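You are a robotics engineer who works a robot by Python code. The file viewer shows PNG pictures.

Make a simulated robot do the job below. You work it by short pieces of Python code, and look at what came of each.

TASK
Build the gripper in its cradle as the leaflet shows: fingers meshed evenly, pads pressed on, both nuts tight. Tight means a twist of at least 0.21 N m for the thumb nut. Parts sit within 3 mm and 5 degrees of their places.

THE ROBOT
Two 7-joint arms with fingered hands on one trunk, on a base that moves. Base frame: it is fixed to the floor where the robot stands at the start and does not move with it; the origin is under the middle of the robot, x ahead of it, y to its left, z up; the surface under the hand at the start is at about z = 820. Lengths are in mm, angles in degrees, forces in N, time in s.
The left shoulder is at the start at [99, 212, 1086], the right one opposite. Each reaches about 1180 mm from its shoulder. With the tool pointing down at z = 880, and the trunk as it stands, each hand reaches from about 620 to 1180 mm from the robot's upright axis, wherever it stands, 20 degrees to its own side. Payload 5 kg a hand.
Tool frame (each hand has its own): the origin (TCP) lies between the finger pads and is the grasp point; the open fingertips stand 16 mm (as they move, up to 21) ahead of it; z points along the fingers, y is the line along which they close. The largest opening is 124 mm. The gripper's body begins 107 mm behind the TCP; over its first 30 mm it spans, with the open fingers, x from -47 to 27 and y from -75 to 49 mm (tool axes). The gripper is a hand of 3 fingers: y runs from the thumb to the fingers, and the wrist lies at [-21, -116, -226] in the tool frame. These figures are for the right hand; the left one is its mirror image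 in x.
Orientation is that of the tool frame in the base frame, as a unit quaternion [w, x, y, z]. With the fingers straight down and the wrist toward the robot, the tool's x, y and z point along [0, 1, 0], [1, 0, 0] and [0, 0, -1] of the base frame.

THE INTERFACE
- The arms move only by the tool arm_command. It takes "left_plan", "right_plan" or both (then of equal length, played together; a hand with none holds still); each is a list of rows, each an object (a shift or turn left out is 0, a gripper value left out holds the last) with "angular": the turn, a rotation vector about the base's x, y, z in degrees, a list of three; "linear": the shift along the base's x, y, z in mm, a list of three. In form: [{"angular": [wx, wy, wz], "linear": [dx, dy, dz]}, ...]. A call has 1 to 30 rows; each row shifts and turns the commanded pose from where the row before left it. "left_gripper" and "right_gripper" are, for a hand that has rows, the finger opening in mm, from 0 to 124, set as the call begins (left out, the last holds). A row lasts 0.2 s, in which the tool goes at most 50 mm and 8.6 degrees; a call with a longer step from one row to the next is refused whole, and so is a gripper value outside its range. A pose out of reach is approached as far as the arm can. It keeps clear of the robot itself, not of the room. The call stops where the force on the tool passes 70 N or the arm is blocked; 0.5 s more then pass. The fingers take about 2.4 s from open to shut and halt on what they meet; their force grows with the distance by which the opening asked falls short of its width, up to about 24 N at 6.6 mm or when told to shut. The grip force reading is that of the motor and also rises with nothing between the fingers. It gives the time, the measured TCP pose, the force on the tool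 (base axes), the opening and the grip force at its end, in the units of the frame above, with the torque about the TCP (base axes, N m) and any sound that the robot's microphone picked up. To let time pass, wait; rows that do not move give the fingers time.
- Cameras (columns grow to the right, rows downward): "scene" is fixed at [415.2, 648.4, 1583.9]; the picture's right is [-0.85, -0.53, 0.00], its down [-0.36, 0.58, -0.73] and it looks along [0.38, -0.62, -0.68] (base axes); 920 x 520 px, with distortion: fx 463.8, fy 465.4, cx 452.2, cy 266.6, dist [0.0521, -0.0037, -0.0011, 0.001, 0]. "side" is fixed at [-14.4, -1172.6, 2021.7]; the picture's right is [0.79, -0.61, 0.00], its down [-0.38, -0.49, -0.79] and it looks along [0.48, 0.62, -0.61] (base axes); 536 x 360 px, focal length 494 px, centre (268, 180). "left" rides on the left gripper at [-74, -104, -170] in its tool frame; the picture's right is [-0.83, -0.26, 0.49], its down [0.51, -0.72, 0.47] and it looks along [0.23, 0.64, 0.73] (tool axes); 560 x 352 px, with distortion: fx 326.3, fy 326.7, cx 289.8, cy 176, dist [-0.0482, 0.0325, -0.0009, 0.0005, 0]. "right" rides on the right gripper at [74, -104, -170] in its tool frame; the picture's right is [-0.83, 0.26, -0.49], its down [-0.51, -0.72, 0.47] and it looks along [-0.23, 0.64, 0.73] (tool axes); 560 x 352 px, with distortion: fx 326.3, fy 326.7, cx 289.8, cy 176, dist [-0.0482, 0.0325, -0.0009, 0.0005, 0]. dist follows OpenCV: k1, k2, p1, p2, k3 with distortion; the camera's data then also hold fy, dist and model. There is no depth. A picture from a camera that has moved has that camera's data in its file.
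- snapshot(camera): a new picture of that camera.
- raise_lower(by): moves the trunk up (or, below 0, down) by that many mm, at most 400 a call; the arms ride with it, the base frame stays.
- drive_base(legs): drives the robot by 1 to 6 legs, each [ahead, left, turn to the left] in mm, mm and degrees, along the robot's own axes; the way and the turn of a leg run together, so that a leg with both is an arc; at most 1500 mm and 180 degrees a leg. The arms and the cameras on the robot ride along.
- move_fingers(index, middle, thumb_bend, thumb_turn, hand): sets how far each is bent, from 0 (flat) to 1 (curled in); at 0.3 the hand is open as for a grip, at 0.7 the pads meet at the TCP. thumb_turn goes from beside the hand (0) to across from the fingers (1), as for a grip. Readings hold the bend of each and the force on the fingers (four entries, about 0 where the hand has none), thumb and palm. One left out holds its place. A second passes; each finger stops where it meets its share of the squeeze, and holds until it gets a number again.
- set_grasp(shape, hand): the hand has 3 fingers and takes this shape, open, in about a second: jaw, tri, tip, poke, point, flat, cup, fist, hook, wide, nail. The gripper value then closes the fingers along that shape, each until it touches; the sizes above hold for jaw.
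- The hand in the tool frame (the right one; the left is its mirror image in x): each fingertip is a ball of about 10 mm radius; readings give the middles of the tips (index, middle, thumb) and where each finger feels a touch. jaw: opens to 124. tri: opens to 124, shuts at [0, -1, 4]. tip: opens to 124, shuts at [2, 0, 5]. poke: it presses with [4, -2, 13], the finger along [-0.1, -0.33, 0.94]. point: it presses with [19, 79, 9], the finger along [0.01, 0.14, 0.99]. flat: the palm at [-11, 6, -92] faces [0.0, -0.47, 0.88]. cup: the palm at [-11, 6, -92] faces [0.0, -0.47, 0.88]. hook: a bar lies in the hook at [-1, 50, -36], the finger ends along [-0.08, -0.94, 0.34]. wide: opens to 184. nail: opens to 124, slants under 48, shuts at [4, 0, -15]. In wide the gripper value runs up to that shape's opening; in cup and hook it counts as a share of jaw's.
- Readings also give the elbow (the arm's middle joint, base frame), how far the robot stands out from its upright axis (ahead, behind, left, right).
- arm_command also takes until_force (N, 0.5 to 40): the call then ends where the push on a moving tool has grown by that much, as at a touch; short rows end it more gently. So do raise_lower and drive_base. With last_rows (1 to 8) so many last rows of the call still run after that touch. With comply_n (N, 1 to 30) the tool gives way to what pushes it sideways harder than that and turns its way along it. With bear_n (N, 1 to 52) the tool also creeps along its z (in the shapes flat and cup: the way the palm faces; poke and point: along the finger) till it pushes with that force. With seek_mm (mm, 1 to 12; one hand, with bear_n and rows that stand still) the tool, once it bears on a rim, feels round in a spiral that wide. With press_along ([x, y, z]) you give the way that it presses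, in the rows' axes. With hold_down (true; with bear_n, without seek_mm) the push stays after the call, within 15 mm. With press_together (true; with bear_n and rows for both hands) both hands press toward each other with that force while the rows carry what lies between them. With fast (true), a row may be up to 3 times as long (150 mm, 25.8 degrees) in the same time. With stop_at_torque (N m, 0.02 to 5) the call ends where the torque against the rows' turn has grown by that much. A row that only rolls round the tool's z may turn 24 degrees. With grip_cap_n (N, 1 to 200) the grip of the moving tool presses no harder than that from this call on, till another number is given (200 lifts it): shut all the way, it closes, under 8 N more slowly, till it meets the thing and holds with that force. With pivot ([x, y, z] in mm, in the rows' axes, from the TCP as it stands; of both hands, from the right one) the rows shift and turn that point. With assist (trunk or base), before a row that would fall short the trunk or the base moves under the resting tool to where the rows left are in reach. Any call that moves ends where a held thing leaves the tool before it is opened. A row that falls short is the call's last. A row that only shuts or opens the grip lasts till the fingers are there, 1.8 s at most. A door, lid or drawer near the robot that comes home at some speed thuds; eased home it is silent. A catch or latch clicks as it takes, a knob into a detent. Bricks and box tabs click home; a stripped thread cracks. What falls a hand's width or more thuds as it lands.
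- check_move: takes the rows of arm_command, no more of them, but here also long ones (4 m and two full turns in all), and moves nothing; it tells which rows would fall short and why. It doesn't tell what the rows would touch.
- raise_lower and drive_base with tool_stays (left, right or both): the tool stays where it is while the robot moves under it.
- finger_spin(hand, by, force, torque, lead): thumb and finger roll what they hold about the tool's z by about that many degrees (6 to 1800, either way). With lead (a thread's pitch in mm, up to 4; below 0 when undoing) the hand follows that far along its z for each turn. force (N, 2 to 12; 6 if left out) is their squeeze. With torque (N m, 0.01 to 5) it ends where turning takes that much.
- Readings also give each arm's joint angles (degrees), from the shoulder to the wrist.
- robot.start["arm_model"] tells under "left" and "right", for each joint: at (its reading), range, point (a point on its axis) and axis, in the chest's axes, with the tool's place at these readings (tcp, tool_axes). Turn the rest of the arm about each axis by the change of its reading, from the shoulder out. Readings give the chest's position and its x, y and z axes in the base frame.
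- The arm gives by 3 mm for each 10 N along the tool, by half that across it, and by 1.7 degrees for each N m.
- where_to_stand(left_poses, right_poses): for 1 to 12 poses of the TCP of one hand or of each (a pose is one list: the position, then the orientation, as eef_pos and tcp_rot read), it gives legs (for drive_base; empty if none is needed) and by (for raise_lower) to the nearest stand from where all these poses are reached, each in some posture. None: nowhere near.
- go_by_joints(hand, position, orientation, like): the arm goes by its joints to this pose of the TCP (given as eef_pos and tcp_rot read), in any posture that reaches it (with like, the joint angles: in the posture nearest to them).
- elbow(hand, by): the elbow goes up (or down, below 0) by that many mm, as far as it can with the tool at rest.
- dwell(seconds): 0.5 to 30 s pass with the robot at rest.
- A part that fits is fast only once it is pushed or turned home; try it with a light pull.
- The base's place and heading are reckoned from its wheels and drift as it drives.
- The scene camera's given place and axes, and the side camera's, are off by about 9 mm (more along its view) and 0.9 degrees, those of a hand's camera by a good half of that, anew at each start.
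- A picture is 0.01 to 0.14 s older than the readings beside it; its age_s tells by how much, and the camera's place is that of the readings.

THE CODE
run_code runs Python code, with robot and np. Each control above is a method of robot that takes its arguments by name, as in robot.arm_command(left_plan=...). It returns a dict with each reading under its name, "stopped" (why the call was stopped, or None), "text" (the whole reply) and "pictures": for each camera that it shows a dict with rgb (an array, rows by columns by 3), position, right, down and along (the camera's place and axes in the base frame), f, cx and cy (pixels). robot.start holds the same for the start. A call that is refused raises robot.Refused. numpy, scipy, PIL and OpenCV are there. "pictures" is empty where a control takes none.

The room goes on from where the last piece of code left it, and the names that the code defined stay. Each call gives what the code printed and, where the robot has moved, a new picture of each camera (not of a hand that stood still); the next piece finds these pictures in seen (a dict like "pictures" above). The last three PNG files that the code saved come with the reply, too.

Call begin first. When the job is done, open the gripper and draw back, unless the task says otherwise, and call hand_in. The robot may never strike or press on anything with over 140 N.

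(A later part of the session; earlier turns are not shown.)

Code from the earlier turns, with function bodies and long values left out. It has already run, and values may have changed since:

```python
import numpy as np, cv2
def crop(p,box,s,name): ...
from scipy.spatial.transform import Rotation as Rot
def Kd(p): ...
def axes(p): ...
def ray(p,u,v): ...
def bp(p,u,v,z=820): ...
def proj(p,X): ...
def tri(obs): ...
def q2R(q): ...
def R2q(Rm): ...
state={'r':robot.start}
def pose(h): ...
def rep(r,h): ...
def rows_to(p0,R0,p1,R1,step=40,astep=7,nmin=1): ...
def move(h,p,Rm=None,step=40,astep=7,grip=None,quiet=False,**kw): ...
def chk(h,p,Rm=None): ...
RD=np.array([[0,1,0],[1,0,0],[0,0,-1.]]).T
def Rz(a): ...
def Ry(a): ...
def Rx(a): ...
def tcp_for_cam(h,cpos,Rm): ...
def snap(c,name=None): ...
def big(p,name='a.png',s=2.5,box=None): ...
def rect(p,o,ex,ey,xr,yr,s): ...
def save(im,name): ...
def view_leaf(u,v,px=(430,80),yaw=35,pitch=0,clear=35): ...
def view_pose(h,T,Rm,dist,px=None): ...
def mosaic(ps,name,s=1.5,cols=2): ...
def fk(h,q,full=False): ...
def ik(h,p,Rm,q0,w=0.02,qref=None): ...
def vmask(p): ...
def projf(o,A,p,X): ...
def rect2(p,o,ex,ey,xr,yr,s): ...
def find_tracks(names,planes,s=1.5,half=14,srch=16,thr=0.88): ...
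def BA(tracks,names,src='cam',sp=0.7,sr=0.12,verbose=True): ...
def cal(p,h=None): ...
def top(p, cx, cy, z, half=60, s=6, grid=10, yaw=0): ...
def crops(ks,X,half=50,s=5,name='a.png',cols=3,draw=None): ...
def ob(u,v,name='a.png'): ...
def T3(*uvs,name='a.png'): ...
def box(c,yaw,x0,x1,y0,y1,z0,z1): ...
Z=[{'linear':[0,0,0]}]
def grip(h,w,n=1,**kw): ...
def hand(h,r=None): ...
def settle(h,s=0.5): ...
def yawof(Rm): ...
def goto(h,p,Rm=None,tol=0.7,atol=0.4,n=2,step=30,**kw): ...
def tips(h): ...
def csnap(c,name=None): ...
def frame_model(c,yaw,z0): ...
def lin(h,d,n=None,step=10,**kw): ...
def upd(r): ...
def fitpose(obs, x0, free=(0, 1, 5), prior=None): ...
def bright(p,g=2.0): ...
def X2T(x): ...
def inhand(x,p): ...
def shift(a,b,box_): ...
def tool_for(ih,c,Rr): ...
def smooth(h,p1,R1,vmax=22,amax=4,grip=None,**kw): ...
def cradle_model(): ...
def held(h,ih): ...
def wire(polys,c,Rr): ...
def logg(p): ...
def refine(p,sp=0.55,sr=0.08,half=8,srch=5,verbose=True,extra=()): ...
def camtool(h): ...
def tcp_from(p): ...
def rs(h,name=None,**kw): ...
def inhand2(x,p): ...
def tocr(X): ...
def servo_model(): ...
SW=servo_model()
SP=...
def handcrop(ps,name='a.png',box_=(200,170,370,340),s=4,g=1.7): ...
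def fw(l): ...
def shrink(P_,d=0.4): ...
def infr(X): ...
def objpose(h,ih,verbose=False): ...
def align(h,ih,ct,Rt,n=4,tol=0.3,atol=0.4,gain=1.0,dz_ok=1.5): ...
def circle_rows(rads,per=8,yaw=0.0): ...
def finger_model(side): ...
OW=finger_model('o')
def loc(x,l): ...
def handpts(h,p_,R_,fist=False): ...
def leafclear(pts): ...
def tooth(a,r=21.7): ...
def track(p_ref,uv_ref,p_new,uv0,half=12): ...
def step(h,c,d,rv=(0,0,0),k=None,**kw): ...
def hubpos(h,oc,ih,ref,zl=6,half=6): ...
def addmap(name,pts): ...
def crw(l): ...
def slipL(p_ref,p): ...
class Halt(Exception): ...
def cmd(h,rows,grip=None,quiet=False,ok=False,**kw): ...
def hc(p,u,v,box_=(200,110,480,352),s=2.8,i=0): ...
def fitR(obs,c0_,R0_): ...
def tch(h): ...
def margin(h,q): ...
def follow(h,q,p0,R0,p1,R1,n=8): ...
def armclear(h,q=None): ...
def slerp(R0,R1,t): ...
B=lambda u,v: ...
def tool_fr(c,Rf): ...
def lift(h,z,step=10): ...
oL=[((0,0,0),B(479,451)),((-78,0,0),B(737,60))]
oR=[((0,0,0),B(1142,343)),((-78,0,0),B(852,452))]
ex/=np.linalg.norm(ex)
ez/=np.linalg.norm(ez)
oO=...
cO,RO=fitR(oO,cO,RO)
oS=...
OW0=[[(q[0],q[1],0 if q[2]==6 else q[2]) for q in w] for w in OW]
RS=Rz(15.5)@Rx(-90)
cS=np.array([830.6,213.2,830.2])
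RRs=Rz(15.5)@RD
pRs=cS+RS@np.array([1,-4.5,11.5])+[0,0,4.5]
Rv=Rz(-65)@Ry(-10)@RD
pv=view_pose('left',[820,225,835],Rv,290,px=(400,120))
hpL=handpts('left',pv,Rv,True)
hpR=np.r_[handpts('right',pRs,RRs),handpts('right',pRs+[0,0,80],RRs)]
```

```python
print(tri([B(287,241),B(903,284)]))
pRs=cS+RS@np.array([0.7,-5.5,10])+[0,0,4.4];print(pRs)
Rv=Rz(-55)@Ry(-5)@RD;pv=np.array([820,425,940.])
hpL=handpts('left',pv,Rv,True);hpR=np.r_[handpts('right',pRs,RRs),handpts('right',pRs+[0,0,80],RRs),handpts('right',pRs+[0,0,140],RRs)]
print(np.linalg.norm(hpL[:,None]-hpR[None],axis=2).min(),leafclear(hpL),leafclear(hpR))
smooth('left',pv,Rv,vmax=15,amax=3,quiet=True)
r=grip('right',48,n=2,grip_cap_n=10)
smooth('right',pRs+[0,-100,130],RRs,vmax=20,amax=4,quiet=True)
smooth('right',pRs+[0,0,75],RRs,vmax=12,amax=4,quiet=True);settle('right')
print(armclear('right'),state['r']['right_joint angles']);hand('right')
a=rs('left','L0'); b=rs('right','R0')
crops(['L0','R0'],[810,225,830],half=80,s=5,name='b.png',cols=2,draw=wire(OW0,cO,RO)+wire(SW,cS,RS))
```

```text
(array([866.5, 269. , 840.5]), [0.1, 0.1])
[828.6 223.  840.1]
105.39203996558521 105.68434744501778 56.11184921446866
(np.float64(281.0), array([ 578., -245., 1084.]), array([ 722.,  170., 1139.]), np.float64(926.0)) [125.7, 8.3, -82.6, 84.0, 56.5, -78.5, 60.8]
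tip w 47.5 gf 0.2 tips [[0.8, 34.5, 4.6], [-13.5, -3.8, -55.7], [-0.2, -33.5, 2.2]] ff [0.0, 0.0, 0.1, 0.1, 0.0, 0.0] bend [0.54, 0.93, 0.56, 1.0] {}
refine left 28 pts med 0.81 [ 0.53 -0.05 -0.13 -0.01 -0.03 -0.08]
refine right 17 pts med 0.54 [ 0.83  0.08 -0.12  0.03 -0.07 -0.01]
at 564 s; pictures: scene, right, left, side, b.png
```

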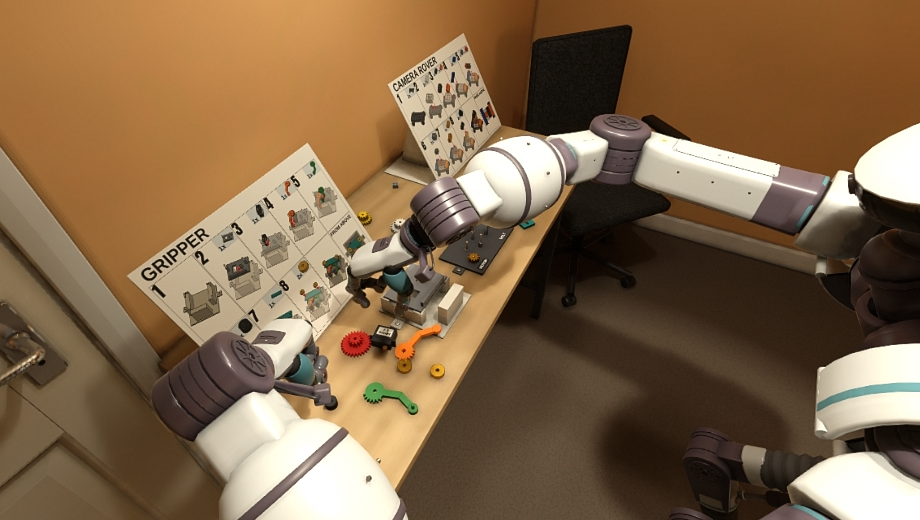

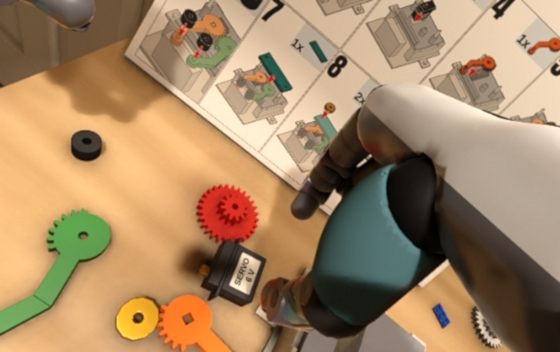

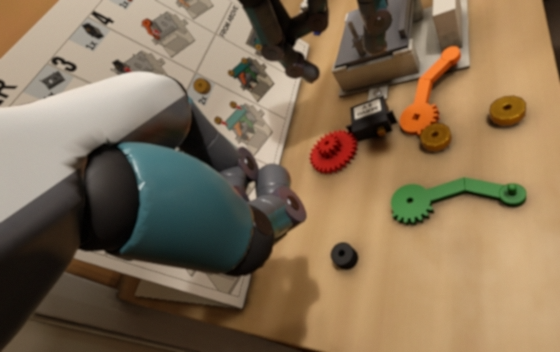

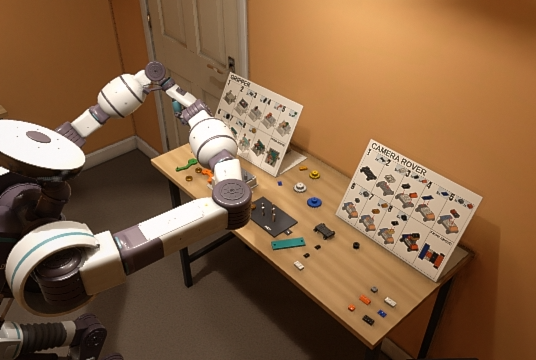

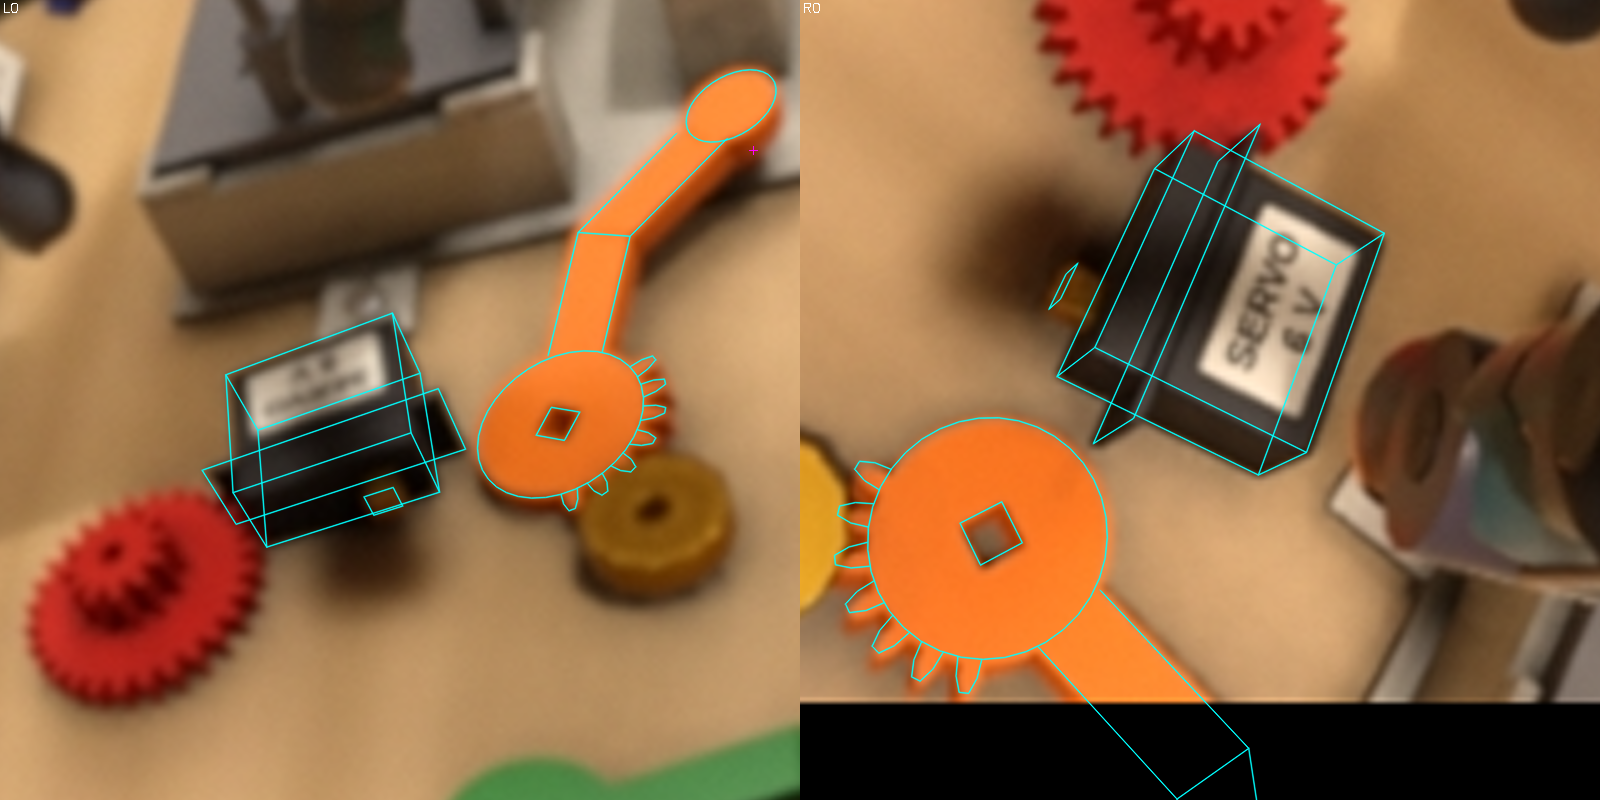

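```python
RRs=Rz(15.5)@Ry(-2)@RD
pRs=cS+RS@np.array([0.0,-5.3,10])+[0,0,3.4]+Rz(15.5)@np.array([-0.4,-0.3,0]);print(pRs)
smooth('right',pRs+[0,0,25],RRs,vmax=8,amax=2,quiet=True,until_force=2)
goto('right',pRs+[0,0,20],RRs,n=1)
a=rs('left','L0'); b=rs('right','R0');print(tcp_from(b)[0],pose('right')[0],tips('right'))
crops(['L0','R0'],[825,225,840],half=70,s=5,name='b.png',cols=2,draw=wire(SW,cS,RS)+[[t] for t in tips('right')])
```

```text
[827.6 222.4 838.9]
right at [829.3 222.9 858.3] err [ 1.68  0.46 -0.6 ] aerr [-0.01 -0.21  0.44] F [-0.7 -0.1  0. ] it 1
refine left 31 pts med 0.66 [ 0.51 -0.23 -0.15  0.02 -0.02 -0.05]
refine right 19 pts med 0.62 [ 0.56  0.25 -0.05  0.02 -0.03 -0.06]
[827.8 222.7 858.4] [829.3 222.9 858.3] [[862.4 233.2 855. ]
 [827.3 208.3 913.8]
 [797.2 213.5 854.8]]
at 569 s; pictures: scene, right, side, b.png
```

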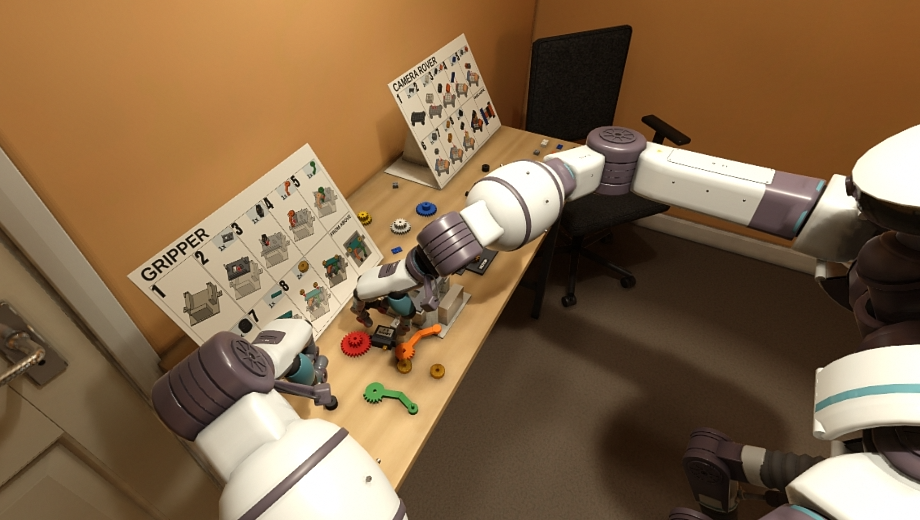

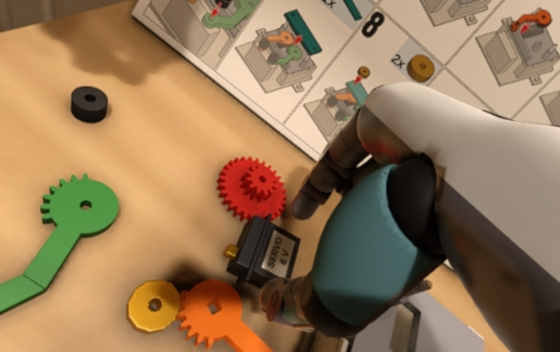

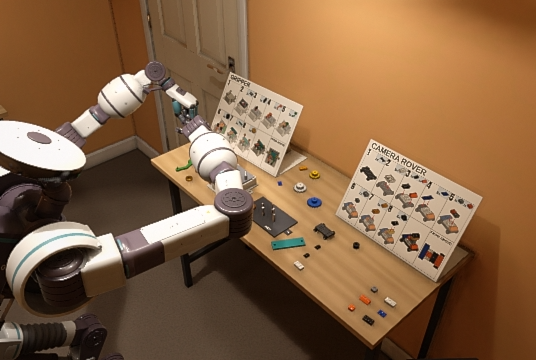

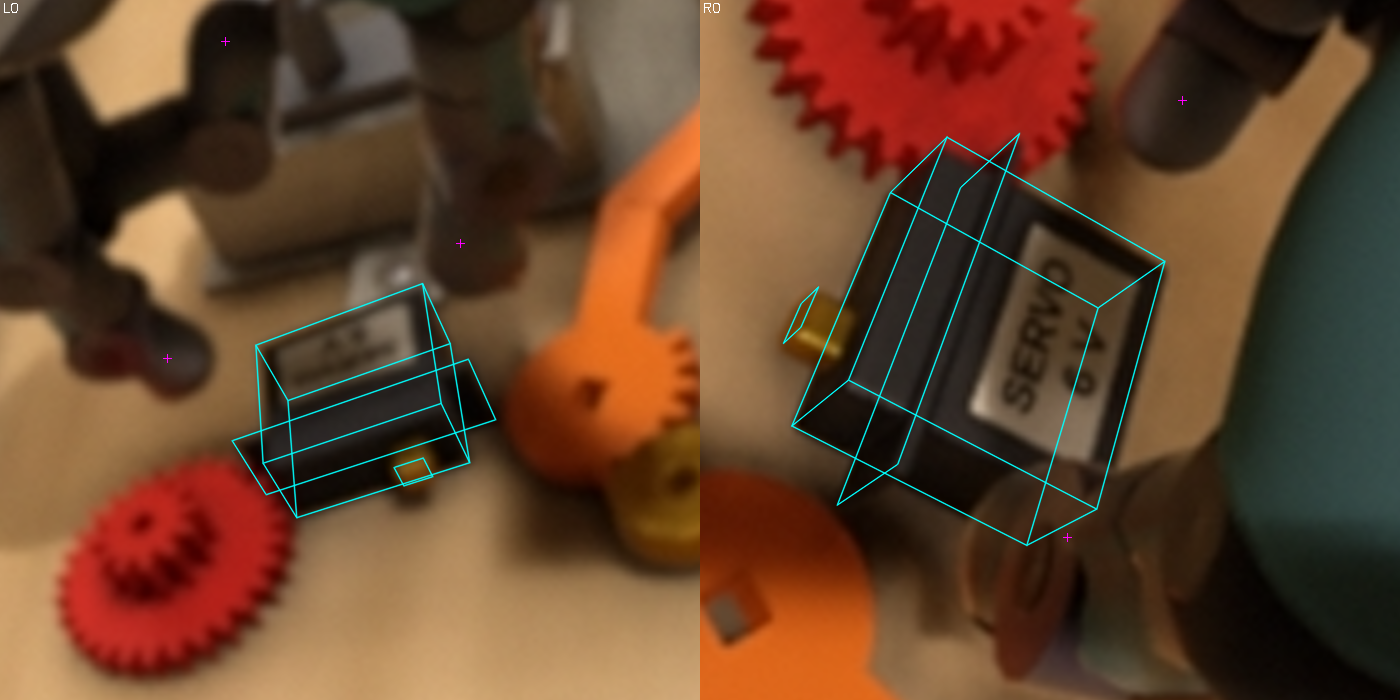

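```python
for i in range(4):
    r=lin('right',[0,0,-4.9],n=2,quiet=True,until_force=1.5);r=settle('right')
    print(pose('right')[0],r['right_mean force'],tch('right'),r['right_finger forces'])
    if tch('right'): break
a=rs('left','L0'); b=rs('right','R0');print(tcp_from(b)[0],pose('right')[0],tips('right'))
crops(['L0','R0'],[815,225,835],half=80,s=5,name='b.png',cols=2,draw=wire(SW,cS,RS)+wire(OW0,cO,RO)+[[t] for t in tips('right')])
```

```text
[827.4 223.3 853.7] [0.15, -0.15, -0.27] None [0.0, 0.1, 0.0, 0.0, 0.0, 0.1]
[827.8 222.9 848.1] [-0.13, -0.34, -0.05] None [0.0, 0.1, 0.1, 0.0, 0.1, 0.0]
[827.7 223.  843. ] [0.14, -0.1, 0.01] None [0.0, 0.0, 0.1, 0.0, 0.0, 0.0]
[826.6 223.2 836.5] [0.07, 0.0, 0.02] None [0.0, 0.1, 0.0, 0.0, 0.0, 0.1]
refine left 33 pts med 0.67 [ 0.53 -0.22 -0.13  0.02 -0.02 -0.06]
refine right 17 pts med 1.0 [ 0.04 -0.04 -0.37 -0.02  0.03 -0.06]
[827.6 222.8 838.1] [826.6 223.2 836.5] [[859.7 233.5 833.2]
 [824.6 208.6 892. ]
 [794.5 213.8 833. ]]
at 574 s; pictures: scene, right, side, b.png
```

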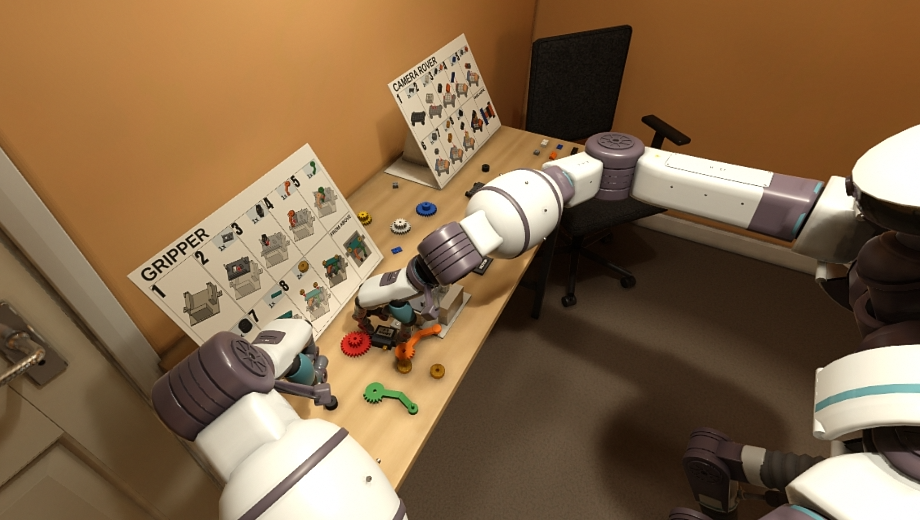

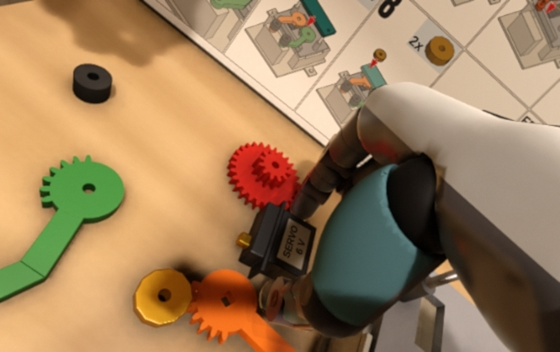

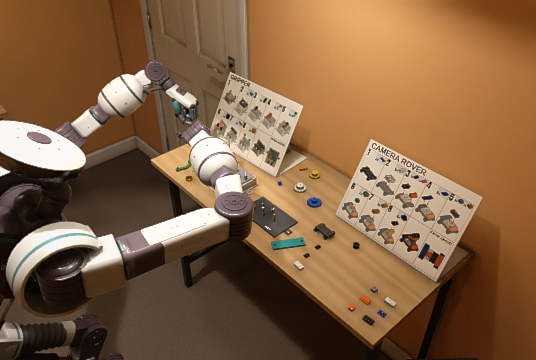

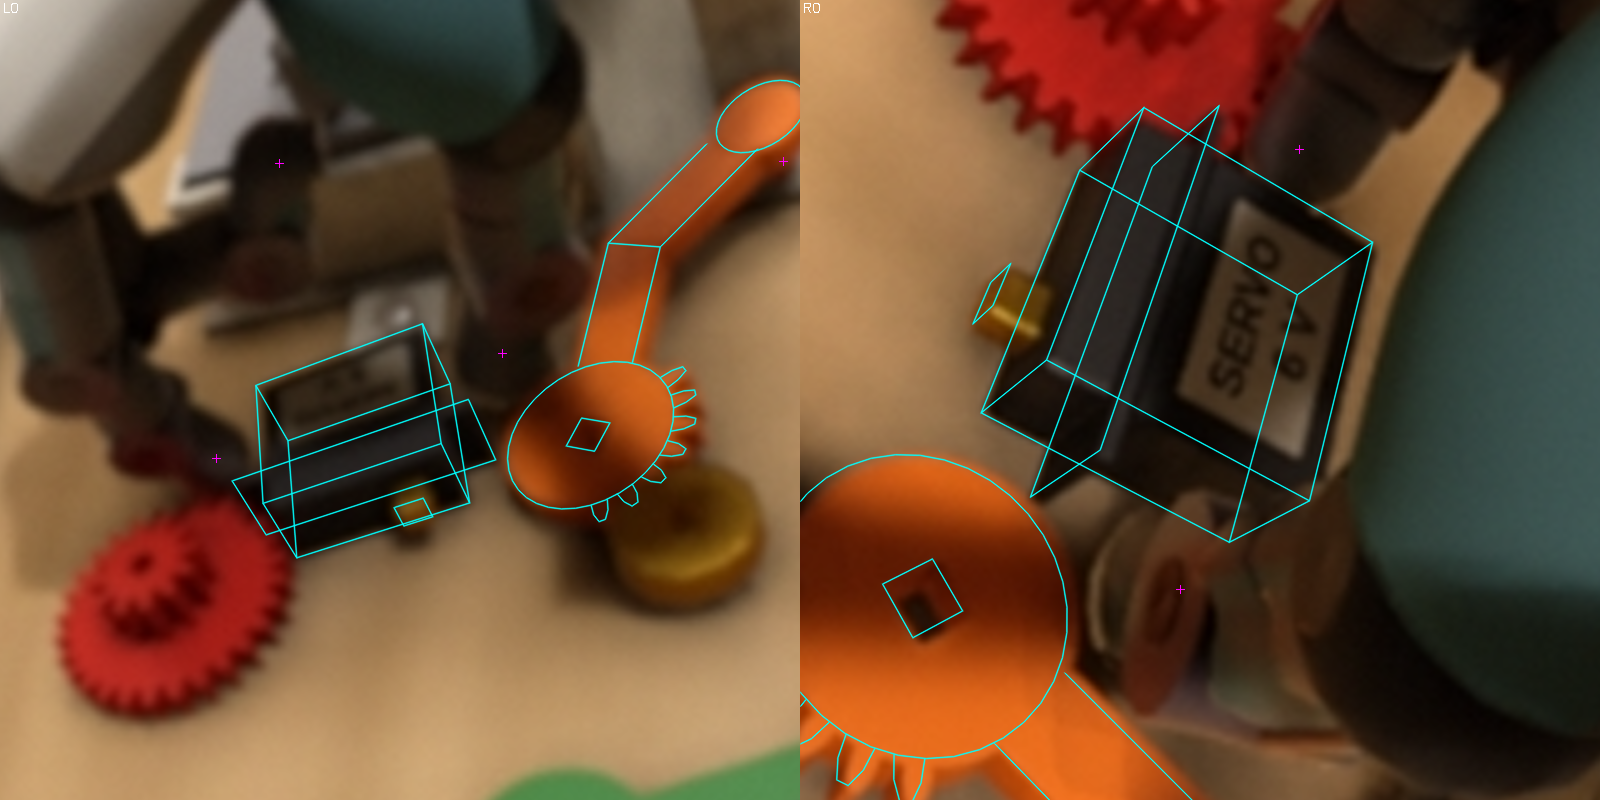

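```python
r=grip('right',0,n=4,grip_cap_n=5);hand('right')
r=grip('right',0,n=3,grip_cap_n=13);hand('right')
b=rs('right','R0');pR,RRn=tcp_from(b);ISc,ISR=RRn.T@(cS-pR),RRn.T@RS
r=lin('right',[0,0,15],n=6,quiet=True);r=settle('right');print(r['right_mean force']);hand('right')
a=rs('left','L1'); b=rs('right','R1');pR,RRn=tcp_from(b)
crops(['L1','R1'],[815,225,845],half=80,s=5,name='b.png',cols=2,draw=wire(SW,pR+RRn@ISc,RRn@ISR)+wire(OW0,cO,RO))
```

```text
tip w 38.0 gf 5.3 tips [[1.1, 28.2, 5.1], [-12.7, -4.3, -69.0], [-0.3, -28.0, 2.6]] ff [4.0, 0.0, 0.1, 0.0, 4.0, 0.0] bend [0.57, 0.99, 0.58, 1.0] {'right_touch': [[0.9, 21.2, 5.2], None, [0.1, -19.2, 4.7]]}
tip w 36.6 gf 13.1 tips [[1.1, 28.2, 5.1], [-13.6, -2.9, -69.8], [0.3, -28.1, 3.3]] ff [10.6, 0.1, 0.1, 0.0, 10.5, 0.1] bend [0.58, 1.0, 0.59, 1.0] {'right_touch': [[0.8, 21.8, 4.0], None, [-0.1, -19.2, 4.0]]}
refine right 16 pts med 0.86 [ 0.01  0.07 -0.4   0.    0.05 -0.06]
[0.11, 0.19, -0.6]
tip w 36.6 gf 13.0 tips [[1.1, 28.2, 5.1], [-13.1, -2.9, -71.1], [0.3, -28.1, 3.3]] ff [10.7, 0.0, 0.1, 0.0, 10.6, 0.0] bend [0.58, 1.0, 0.59, 1.0] {'right_touch': [[1.4, 20.6, 3.5], None, [-0.1, -19.9, 3.9]]}
refine left 32 pts med 0.7 [ 0.55 -0.17 -0.11  0.02 -0.03 -0.07]
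refine right 24 pts med 0.63 [ 0.65  0.19  0.36  0.04 -0.08 -0.07]
at 579 s; pictures: scene, right, side, b.png
```

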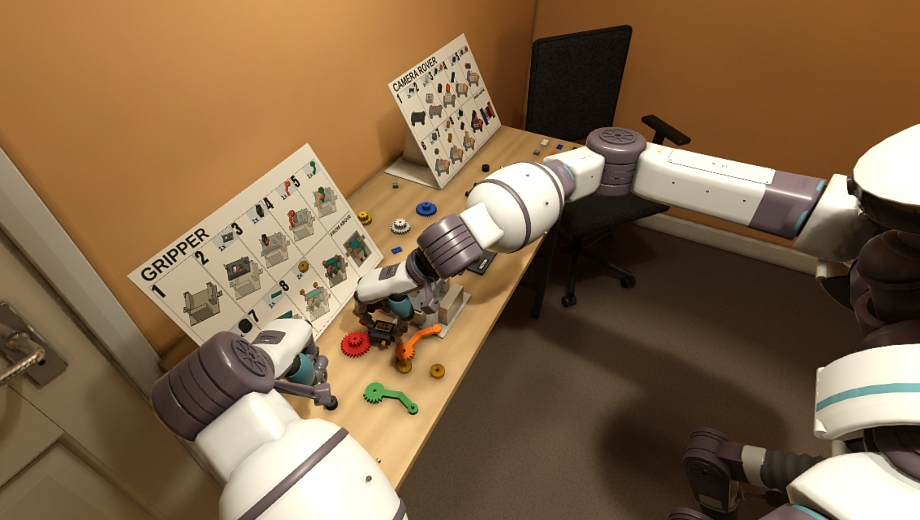

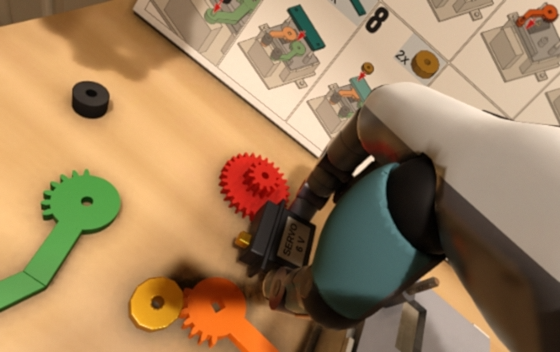

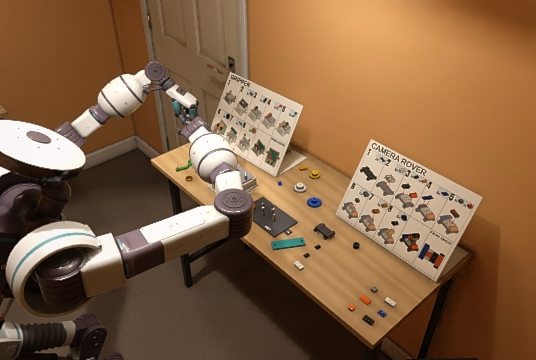

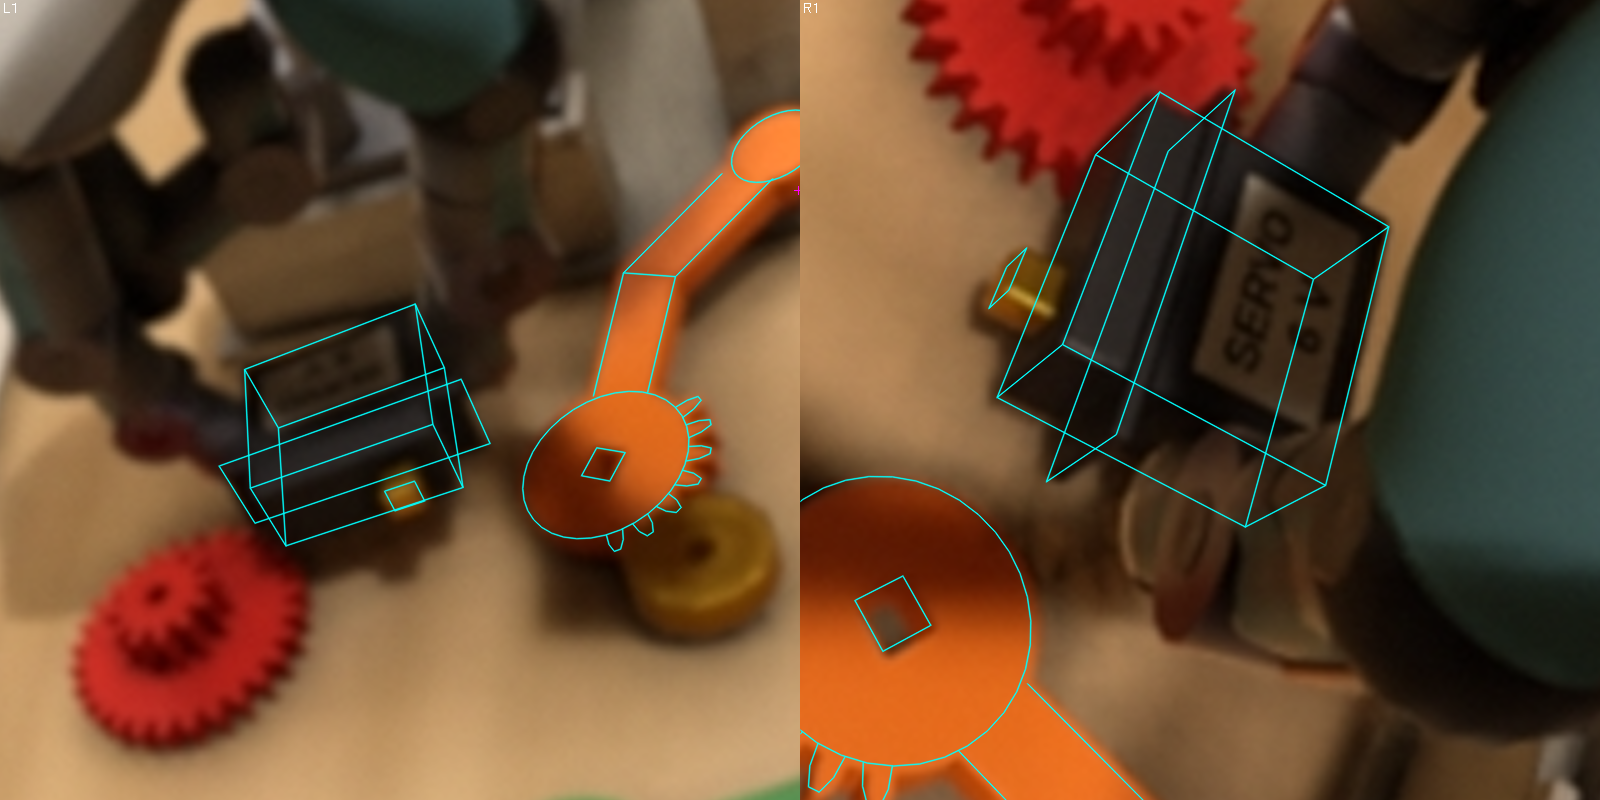

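```python
r=lin('right',[0,0,30],n=5,quiet=True)
smooth('right',[800,200,975],RRs,vmax=14,quiet=True);print(tch('right'))
cT=np.array([780,80,990.]);RsT=Rx(-22)
RT=RsT@ISR.T;pT=cT-RT@ISc
chk('right',pT,RT)
p0_,R0_=pose('right')
for t in (0.5,1.0):
    smooth('right',p0_+(pT-p0_)*t,slerp(R0_,RT,t),vmax=14,amax=3,quiet=True)
    c_=armclear('right');print(c_,state['r']['right_joint angles'],tch('right'))
    if c_[0]<100: break
```

```text
[[2.2, 21.5, 4.6], None, [0.0, -19.5, 3.4]]
every row is in reach
right fingertips at the last pose, as now bent (base frame): [[808.0, 81.0, 1002.0], [774.0, 7.0, 1017.0], [753.0, 81.0, 1001.0]]
(np.float64(248.0), array([ 530., -415., 1017.]), array([ 681.,  -21., 1153.]), np.float64(973.0)) [115.9, 28.9, -68.2, 105.4, 57.2, -64.1, 80.1] [[0.8, 20.7, 4.1], None, [-0.5, -19.3, 4.1]]
(np.float64(210.0), array([ 447., -495.,  911.]), array([ 655., -136., 1064.]), np.float64(970.0)) [96.9, 39.7, -55.6, 114.2, 50.8, -41.6, 97.9] [[1.3, 21.3, 4.6], None, [0.3, -18.4, 4.2]]
at 591 s; pictures: scene, right, side
```

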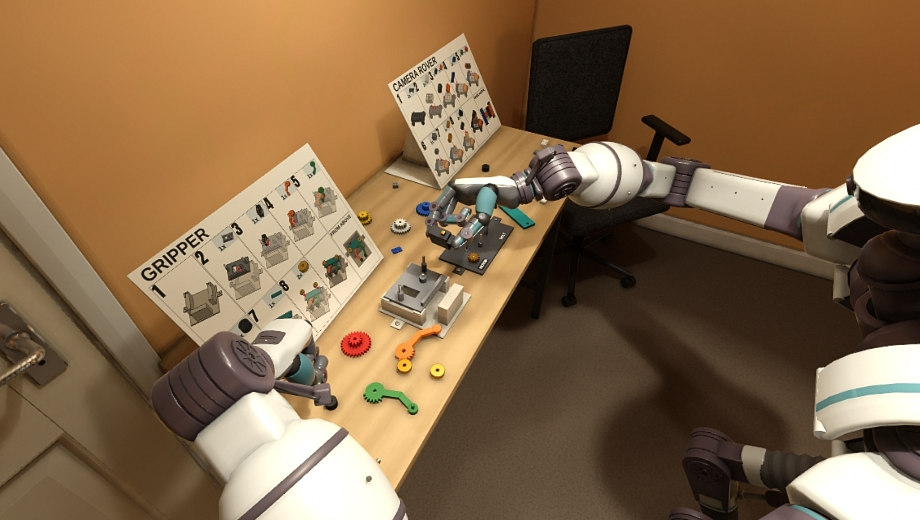

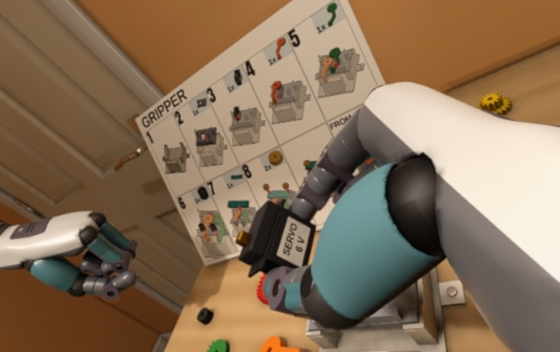

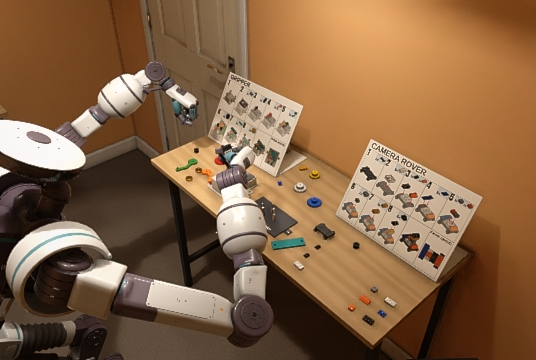

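```python
settle('right');pR,RRn=pose('right');cSn,RSn=pR+RRn@ISc,RRn@ISR;print(cSn,Rot.from_matrix(RSn).as_rotvec(degrees=True))
smooth('left',[790,330,1070],Rz(-20)@RD,vmax=20,amax=4,quiet=True)
r=upd(robot.set_grasp(shape='tip',hand='left'));r=grip('left',56,n=2,grip_cap_n=5)
RLs=RSn@Ry(-2)@RD
smooth('left',cSn+RSn@np.array([0,30,110]),RLs,vmax=20,amax=4,quiet=True)
smooth('left',cSn+RSn@np.array([0,0,72]),RLs,vmax=10,amax=4,quiet=True);settle('left')
print(armclear('left'),state['r']['left_joint angles']);hand('left')
a=rs('left','L0'); b=rs('right','R0');pR,RRn=tcp_from(b);cSn,RSn=pR+RRn@ISc,RRn@ISR
crops(['L0','R0'],cSn+RSn@[0,0,25],half=55,s=7,name='b.png',cols=2,draw=wire(SW,cSn,RSn))
```

```text
[781.2  80.6 988.9] [-22.2  -0.2  -0.1]
(np.float64(230.0), array([471., 495., 965.]), array([ 659.,  213., 1251.]), np.float64(1050.0)) [104.7, 38.7, -38.2, 110.6, 60.4, -92.8, 60.2]
tip w 56.8 gf 0.1 tips [[-0.2, 37.5, 4.6], [12.8, -3.9, -56.0], [0.6, -39.0, 4.0]] ff [0.0, 0.0, 0.0, 0.0, 0.1, 0.0] bend [0.51, 0.93, 0.51, 1.0] {}
refine left 34 pts med 0.16 [-0.2   0.67 -0.01 -0.02 -0.02  0.09]
refine right 87 pts med 0.15 [ 0.62  0.16  0.22 -0.02 -0.08 -0.02]
at 603 s; pictures: scene, left, side, b.png
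```

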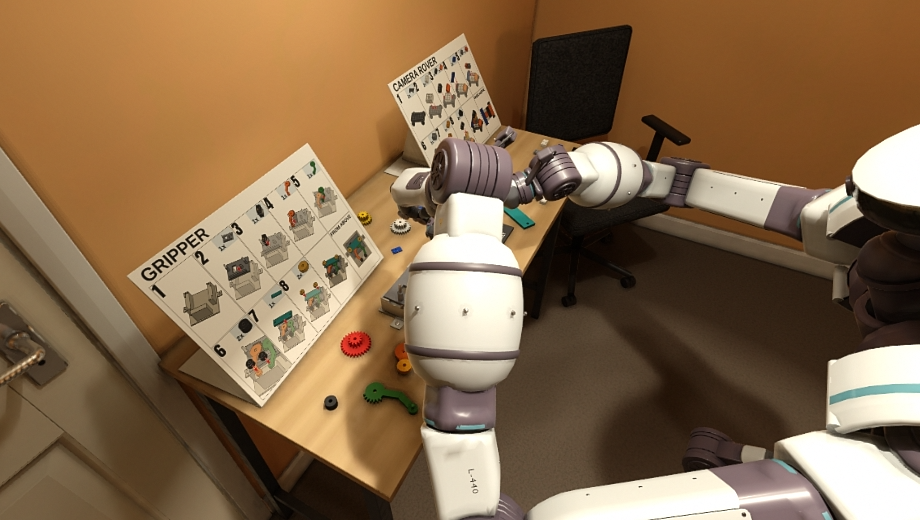

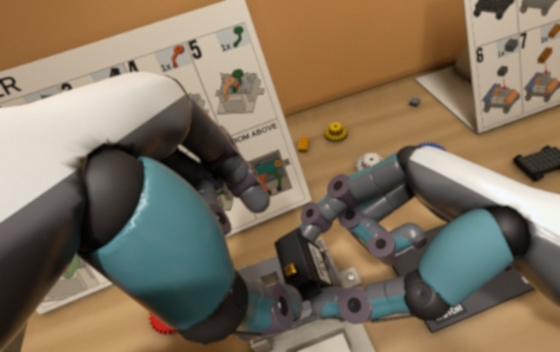

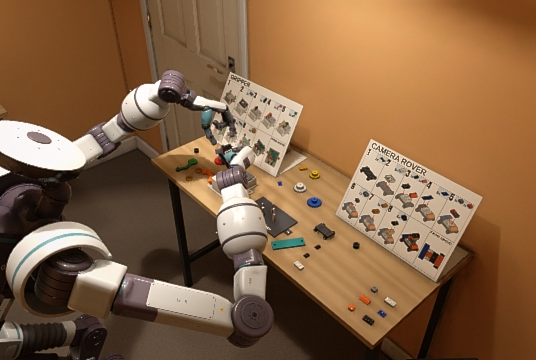

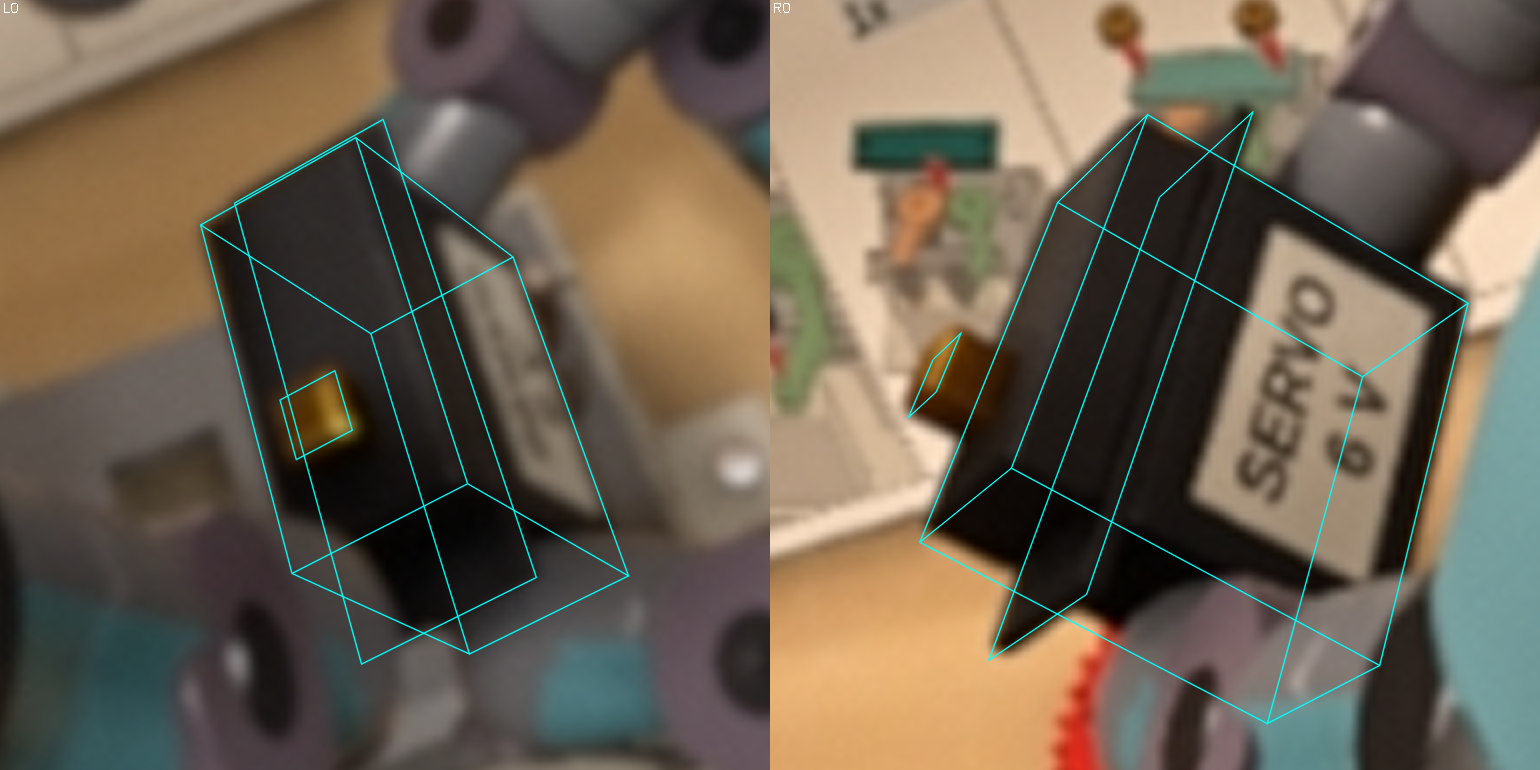

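```python
pLt=cSn+RSn@np.array([0.2,0.7,41.3]);RLs=RSn@Ry(-1.5)@RD
pL,RLn=tcp_from(a);off=pose('left')[0]-pL;print(off)
def rel(h,cur,tgt,vmax=6,**kw):
    (p0,R0),(p1,R1)=cur,tgt
    d=p1-p0;rv=Rot.from_matrix(R1@R0.T).as_rotvec(degrees=True)
    n=int(np.clip(np.ceil(max(np.linalg.norm(d)/vmax,np.linalg.norm(rv)/2)),1,28))
    r=cmd(h,[{'linear':(d/n).tolist(),'angular':(rv/n).tolist()}]*n+Z,quiet=True,**kw);settle(h);return r
rel('left',(pL,RLn),(pLt,RLs),vmax=4,until_force=2)
a=rs('left','L0');pL,RLn=tcp_from(a);print(RSn.T@(pL-pLt),tch('left'),tch('right'))
b=rs('right','R0')
crops(['L0','R0'],cSn+RSn@[0,0,25],half=70,s=5,name='b.png',cols=2,draw=wire(SW,cSn,RSn))
```

```text
[-1.6 -0.5  0.1]
refine left 35 pts med 0.12 [-0.19  0.27 -0.42 -0.03  0.04  0.07]
[0.1 0.8 0.8] None [[1.4, 21.6, 3.2], None, [-0.2, -19.0, 3.1]]
refine right 66 pts med 0.15 [ 0.55  0.22  0.15 -0.01 -0.08 -0.03]
at 605 s; pictures: scene, left, side, b.png
```

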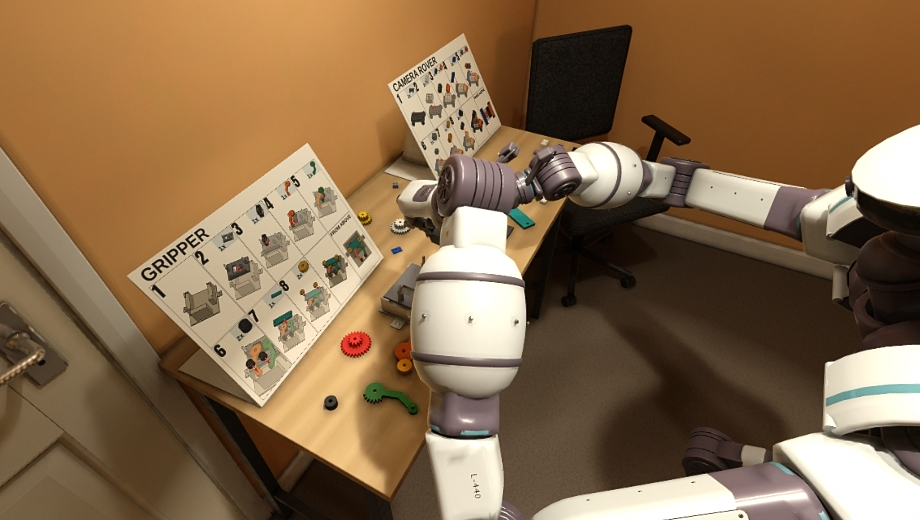

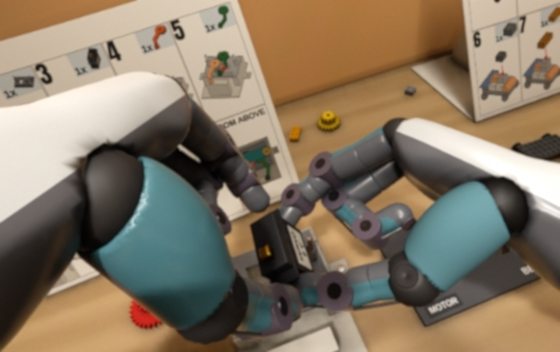

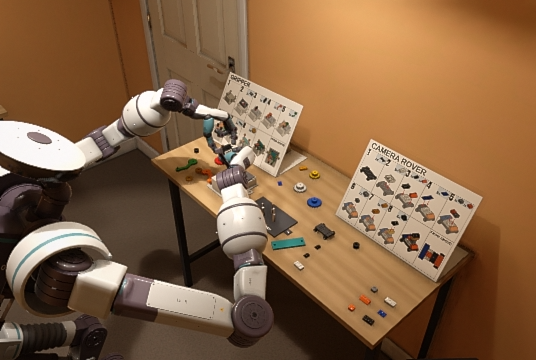

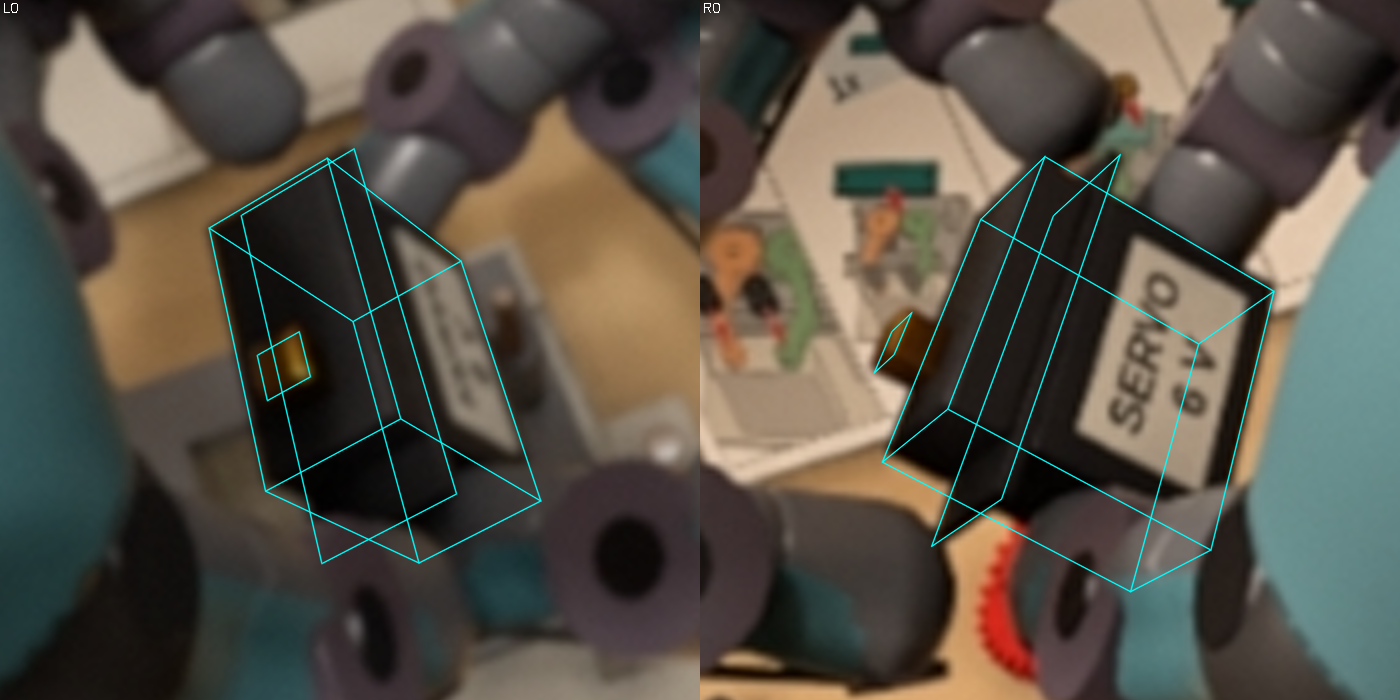

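```python
rel('left',(pL,RLn),(pLt+RSn@[0,0,-0.3],RLs))
a=rs('left','L0');pL,RLn=tcp_from(a);print(RSn.T@(pL-pLt))
r=grip('left',0,n=5,grip_cap_n=4);r=settle('left');hand('left');print(r['left_mean force'],r['right_mean force'])
print([ (RSn.T@(pL+RLn@np.array(t)-cSn)).round(1) for t in tch('left') if t])
r=grip('left',0,n=3,grip_cap_n=12);r=settle('left');hand('left');print(r['left_mean force'],r['right_mean force'])
print([ (RSn.T@(pL+RLn@np.array(t)-cSn)).round(1) for t in tch('left') if t])
a=rs('left','L0');b=rs('right','R0')
crops(['L0','R0'],cSn+RSn@[0,0,25],half=70,s=5,name='b.png',cols=2,draw=wire(SW,cSn,RSn))
```

```text
refine left 34 pts med 0.15 [-0.28  0.09  0.39 -0.03 -0.05  0.02]
[ 0.2  0.  -1.2]
tip w 38.9 gf 4.2 tips [[-1.7, 29.2, 5.5], [13.5, -3.9, -65.4], [0.0, -28.3, 2.7]] ff [4.6, 0.0, 0.1, 0.0, 2.9, 0.1] bend [0.57, 0.98, 0.58, 1.0] {'left_touch': [[-1.1, 24.6, 8.3], None, [0.1, -22.1, 8.4]]}
[0.91, 1.4, 2.6] [-0.63, -1.45, -3.21]
[array([25.2, -0.4, 32.4]), array([-21.5,   0.8,  31.1])]
tip w 38.5 gf 11.6 tips [[-0.8, 27.8, 4.8], [12.8, -3.3, -71.8], [-0.2, -27.6, 3.0]] ff [12.4, 0.0, 0.0, 0.0, 10.8, 0.0] bend [0.58, 1.0, 0.58, 1.0] {'left_touch': [[-1.0, 22.3, 7.2], None, [-0.1, -19.0, 4.5]]}
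[0.49, 1.76, 2.56] [-0.09, -1.56, -3.37]
[array([22.9, -0.3, 33.5]), array([-18.5,   0.6,  35.1])]
refine left 36 pts med 0.14 [ 0.21 -0.11  0.15 -0.01 -0.06 -0.  ]
refine right 68 pts med 0.13 [ 0.5   0.18  0.27 -0.03 -0.09 -0.02]
at 610 s; pictures: scene, left, side, b.png
```

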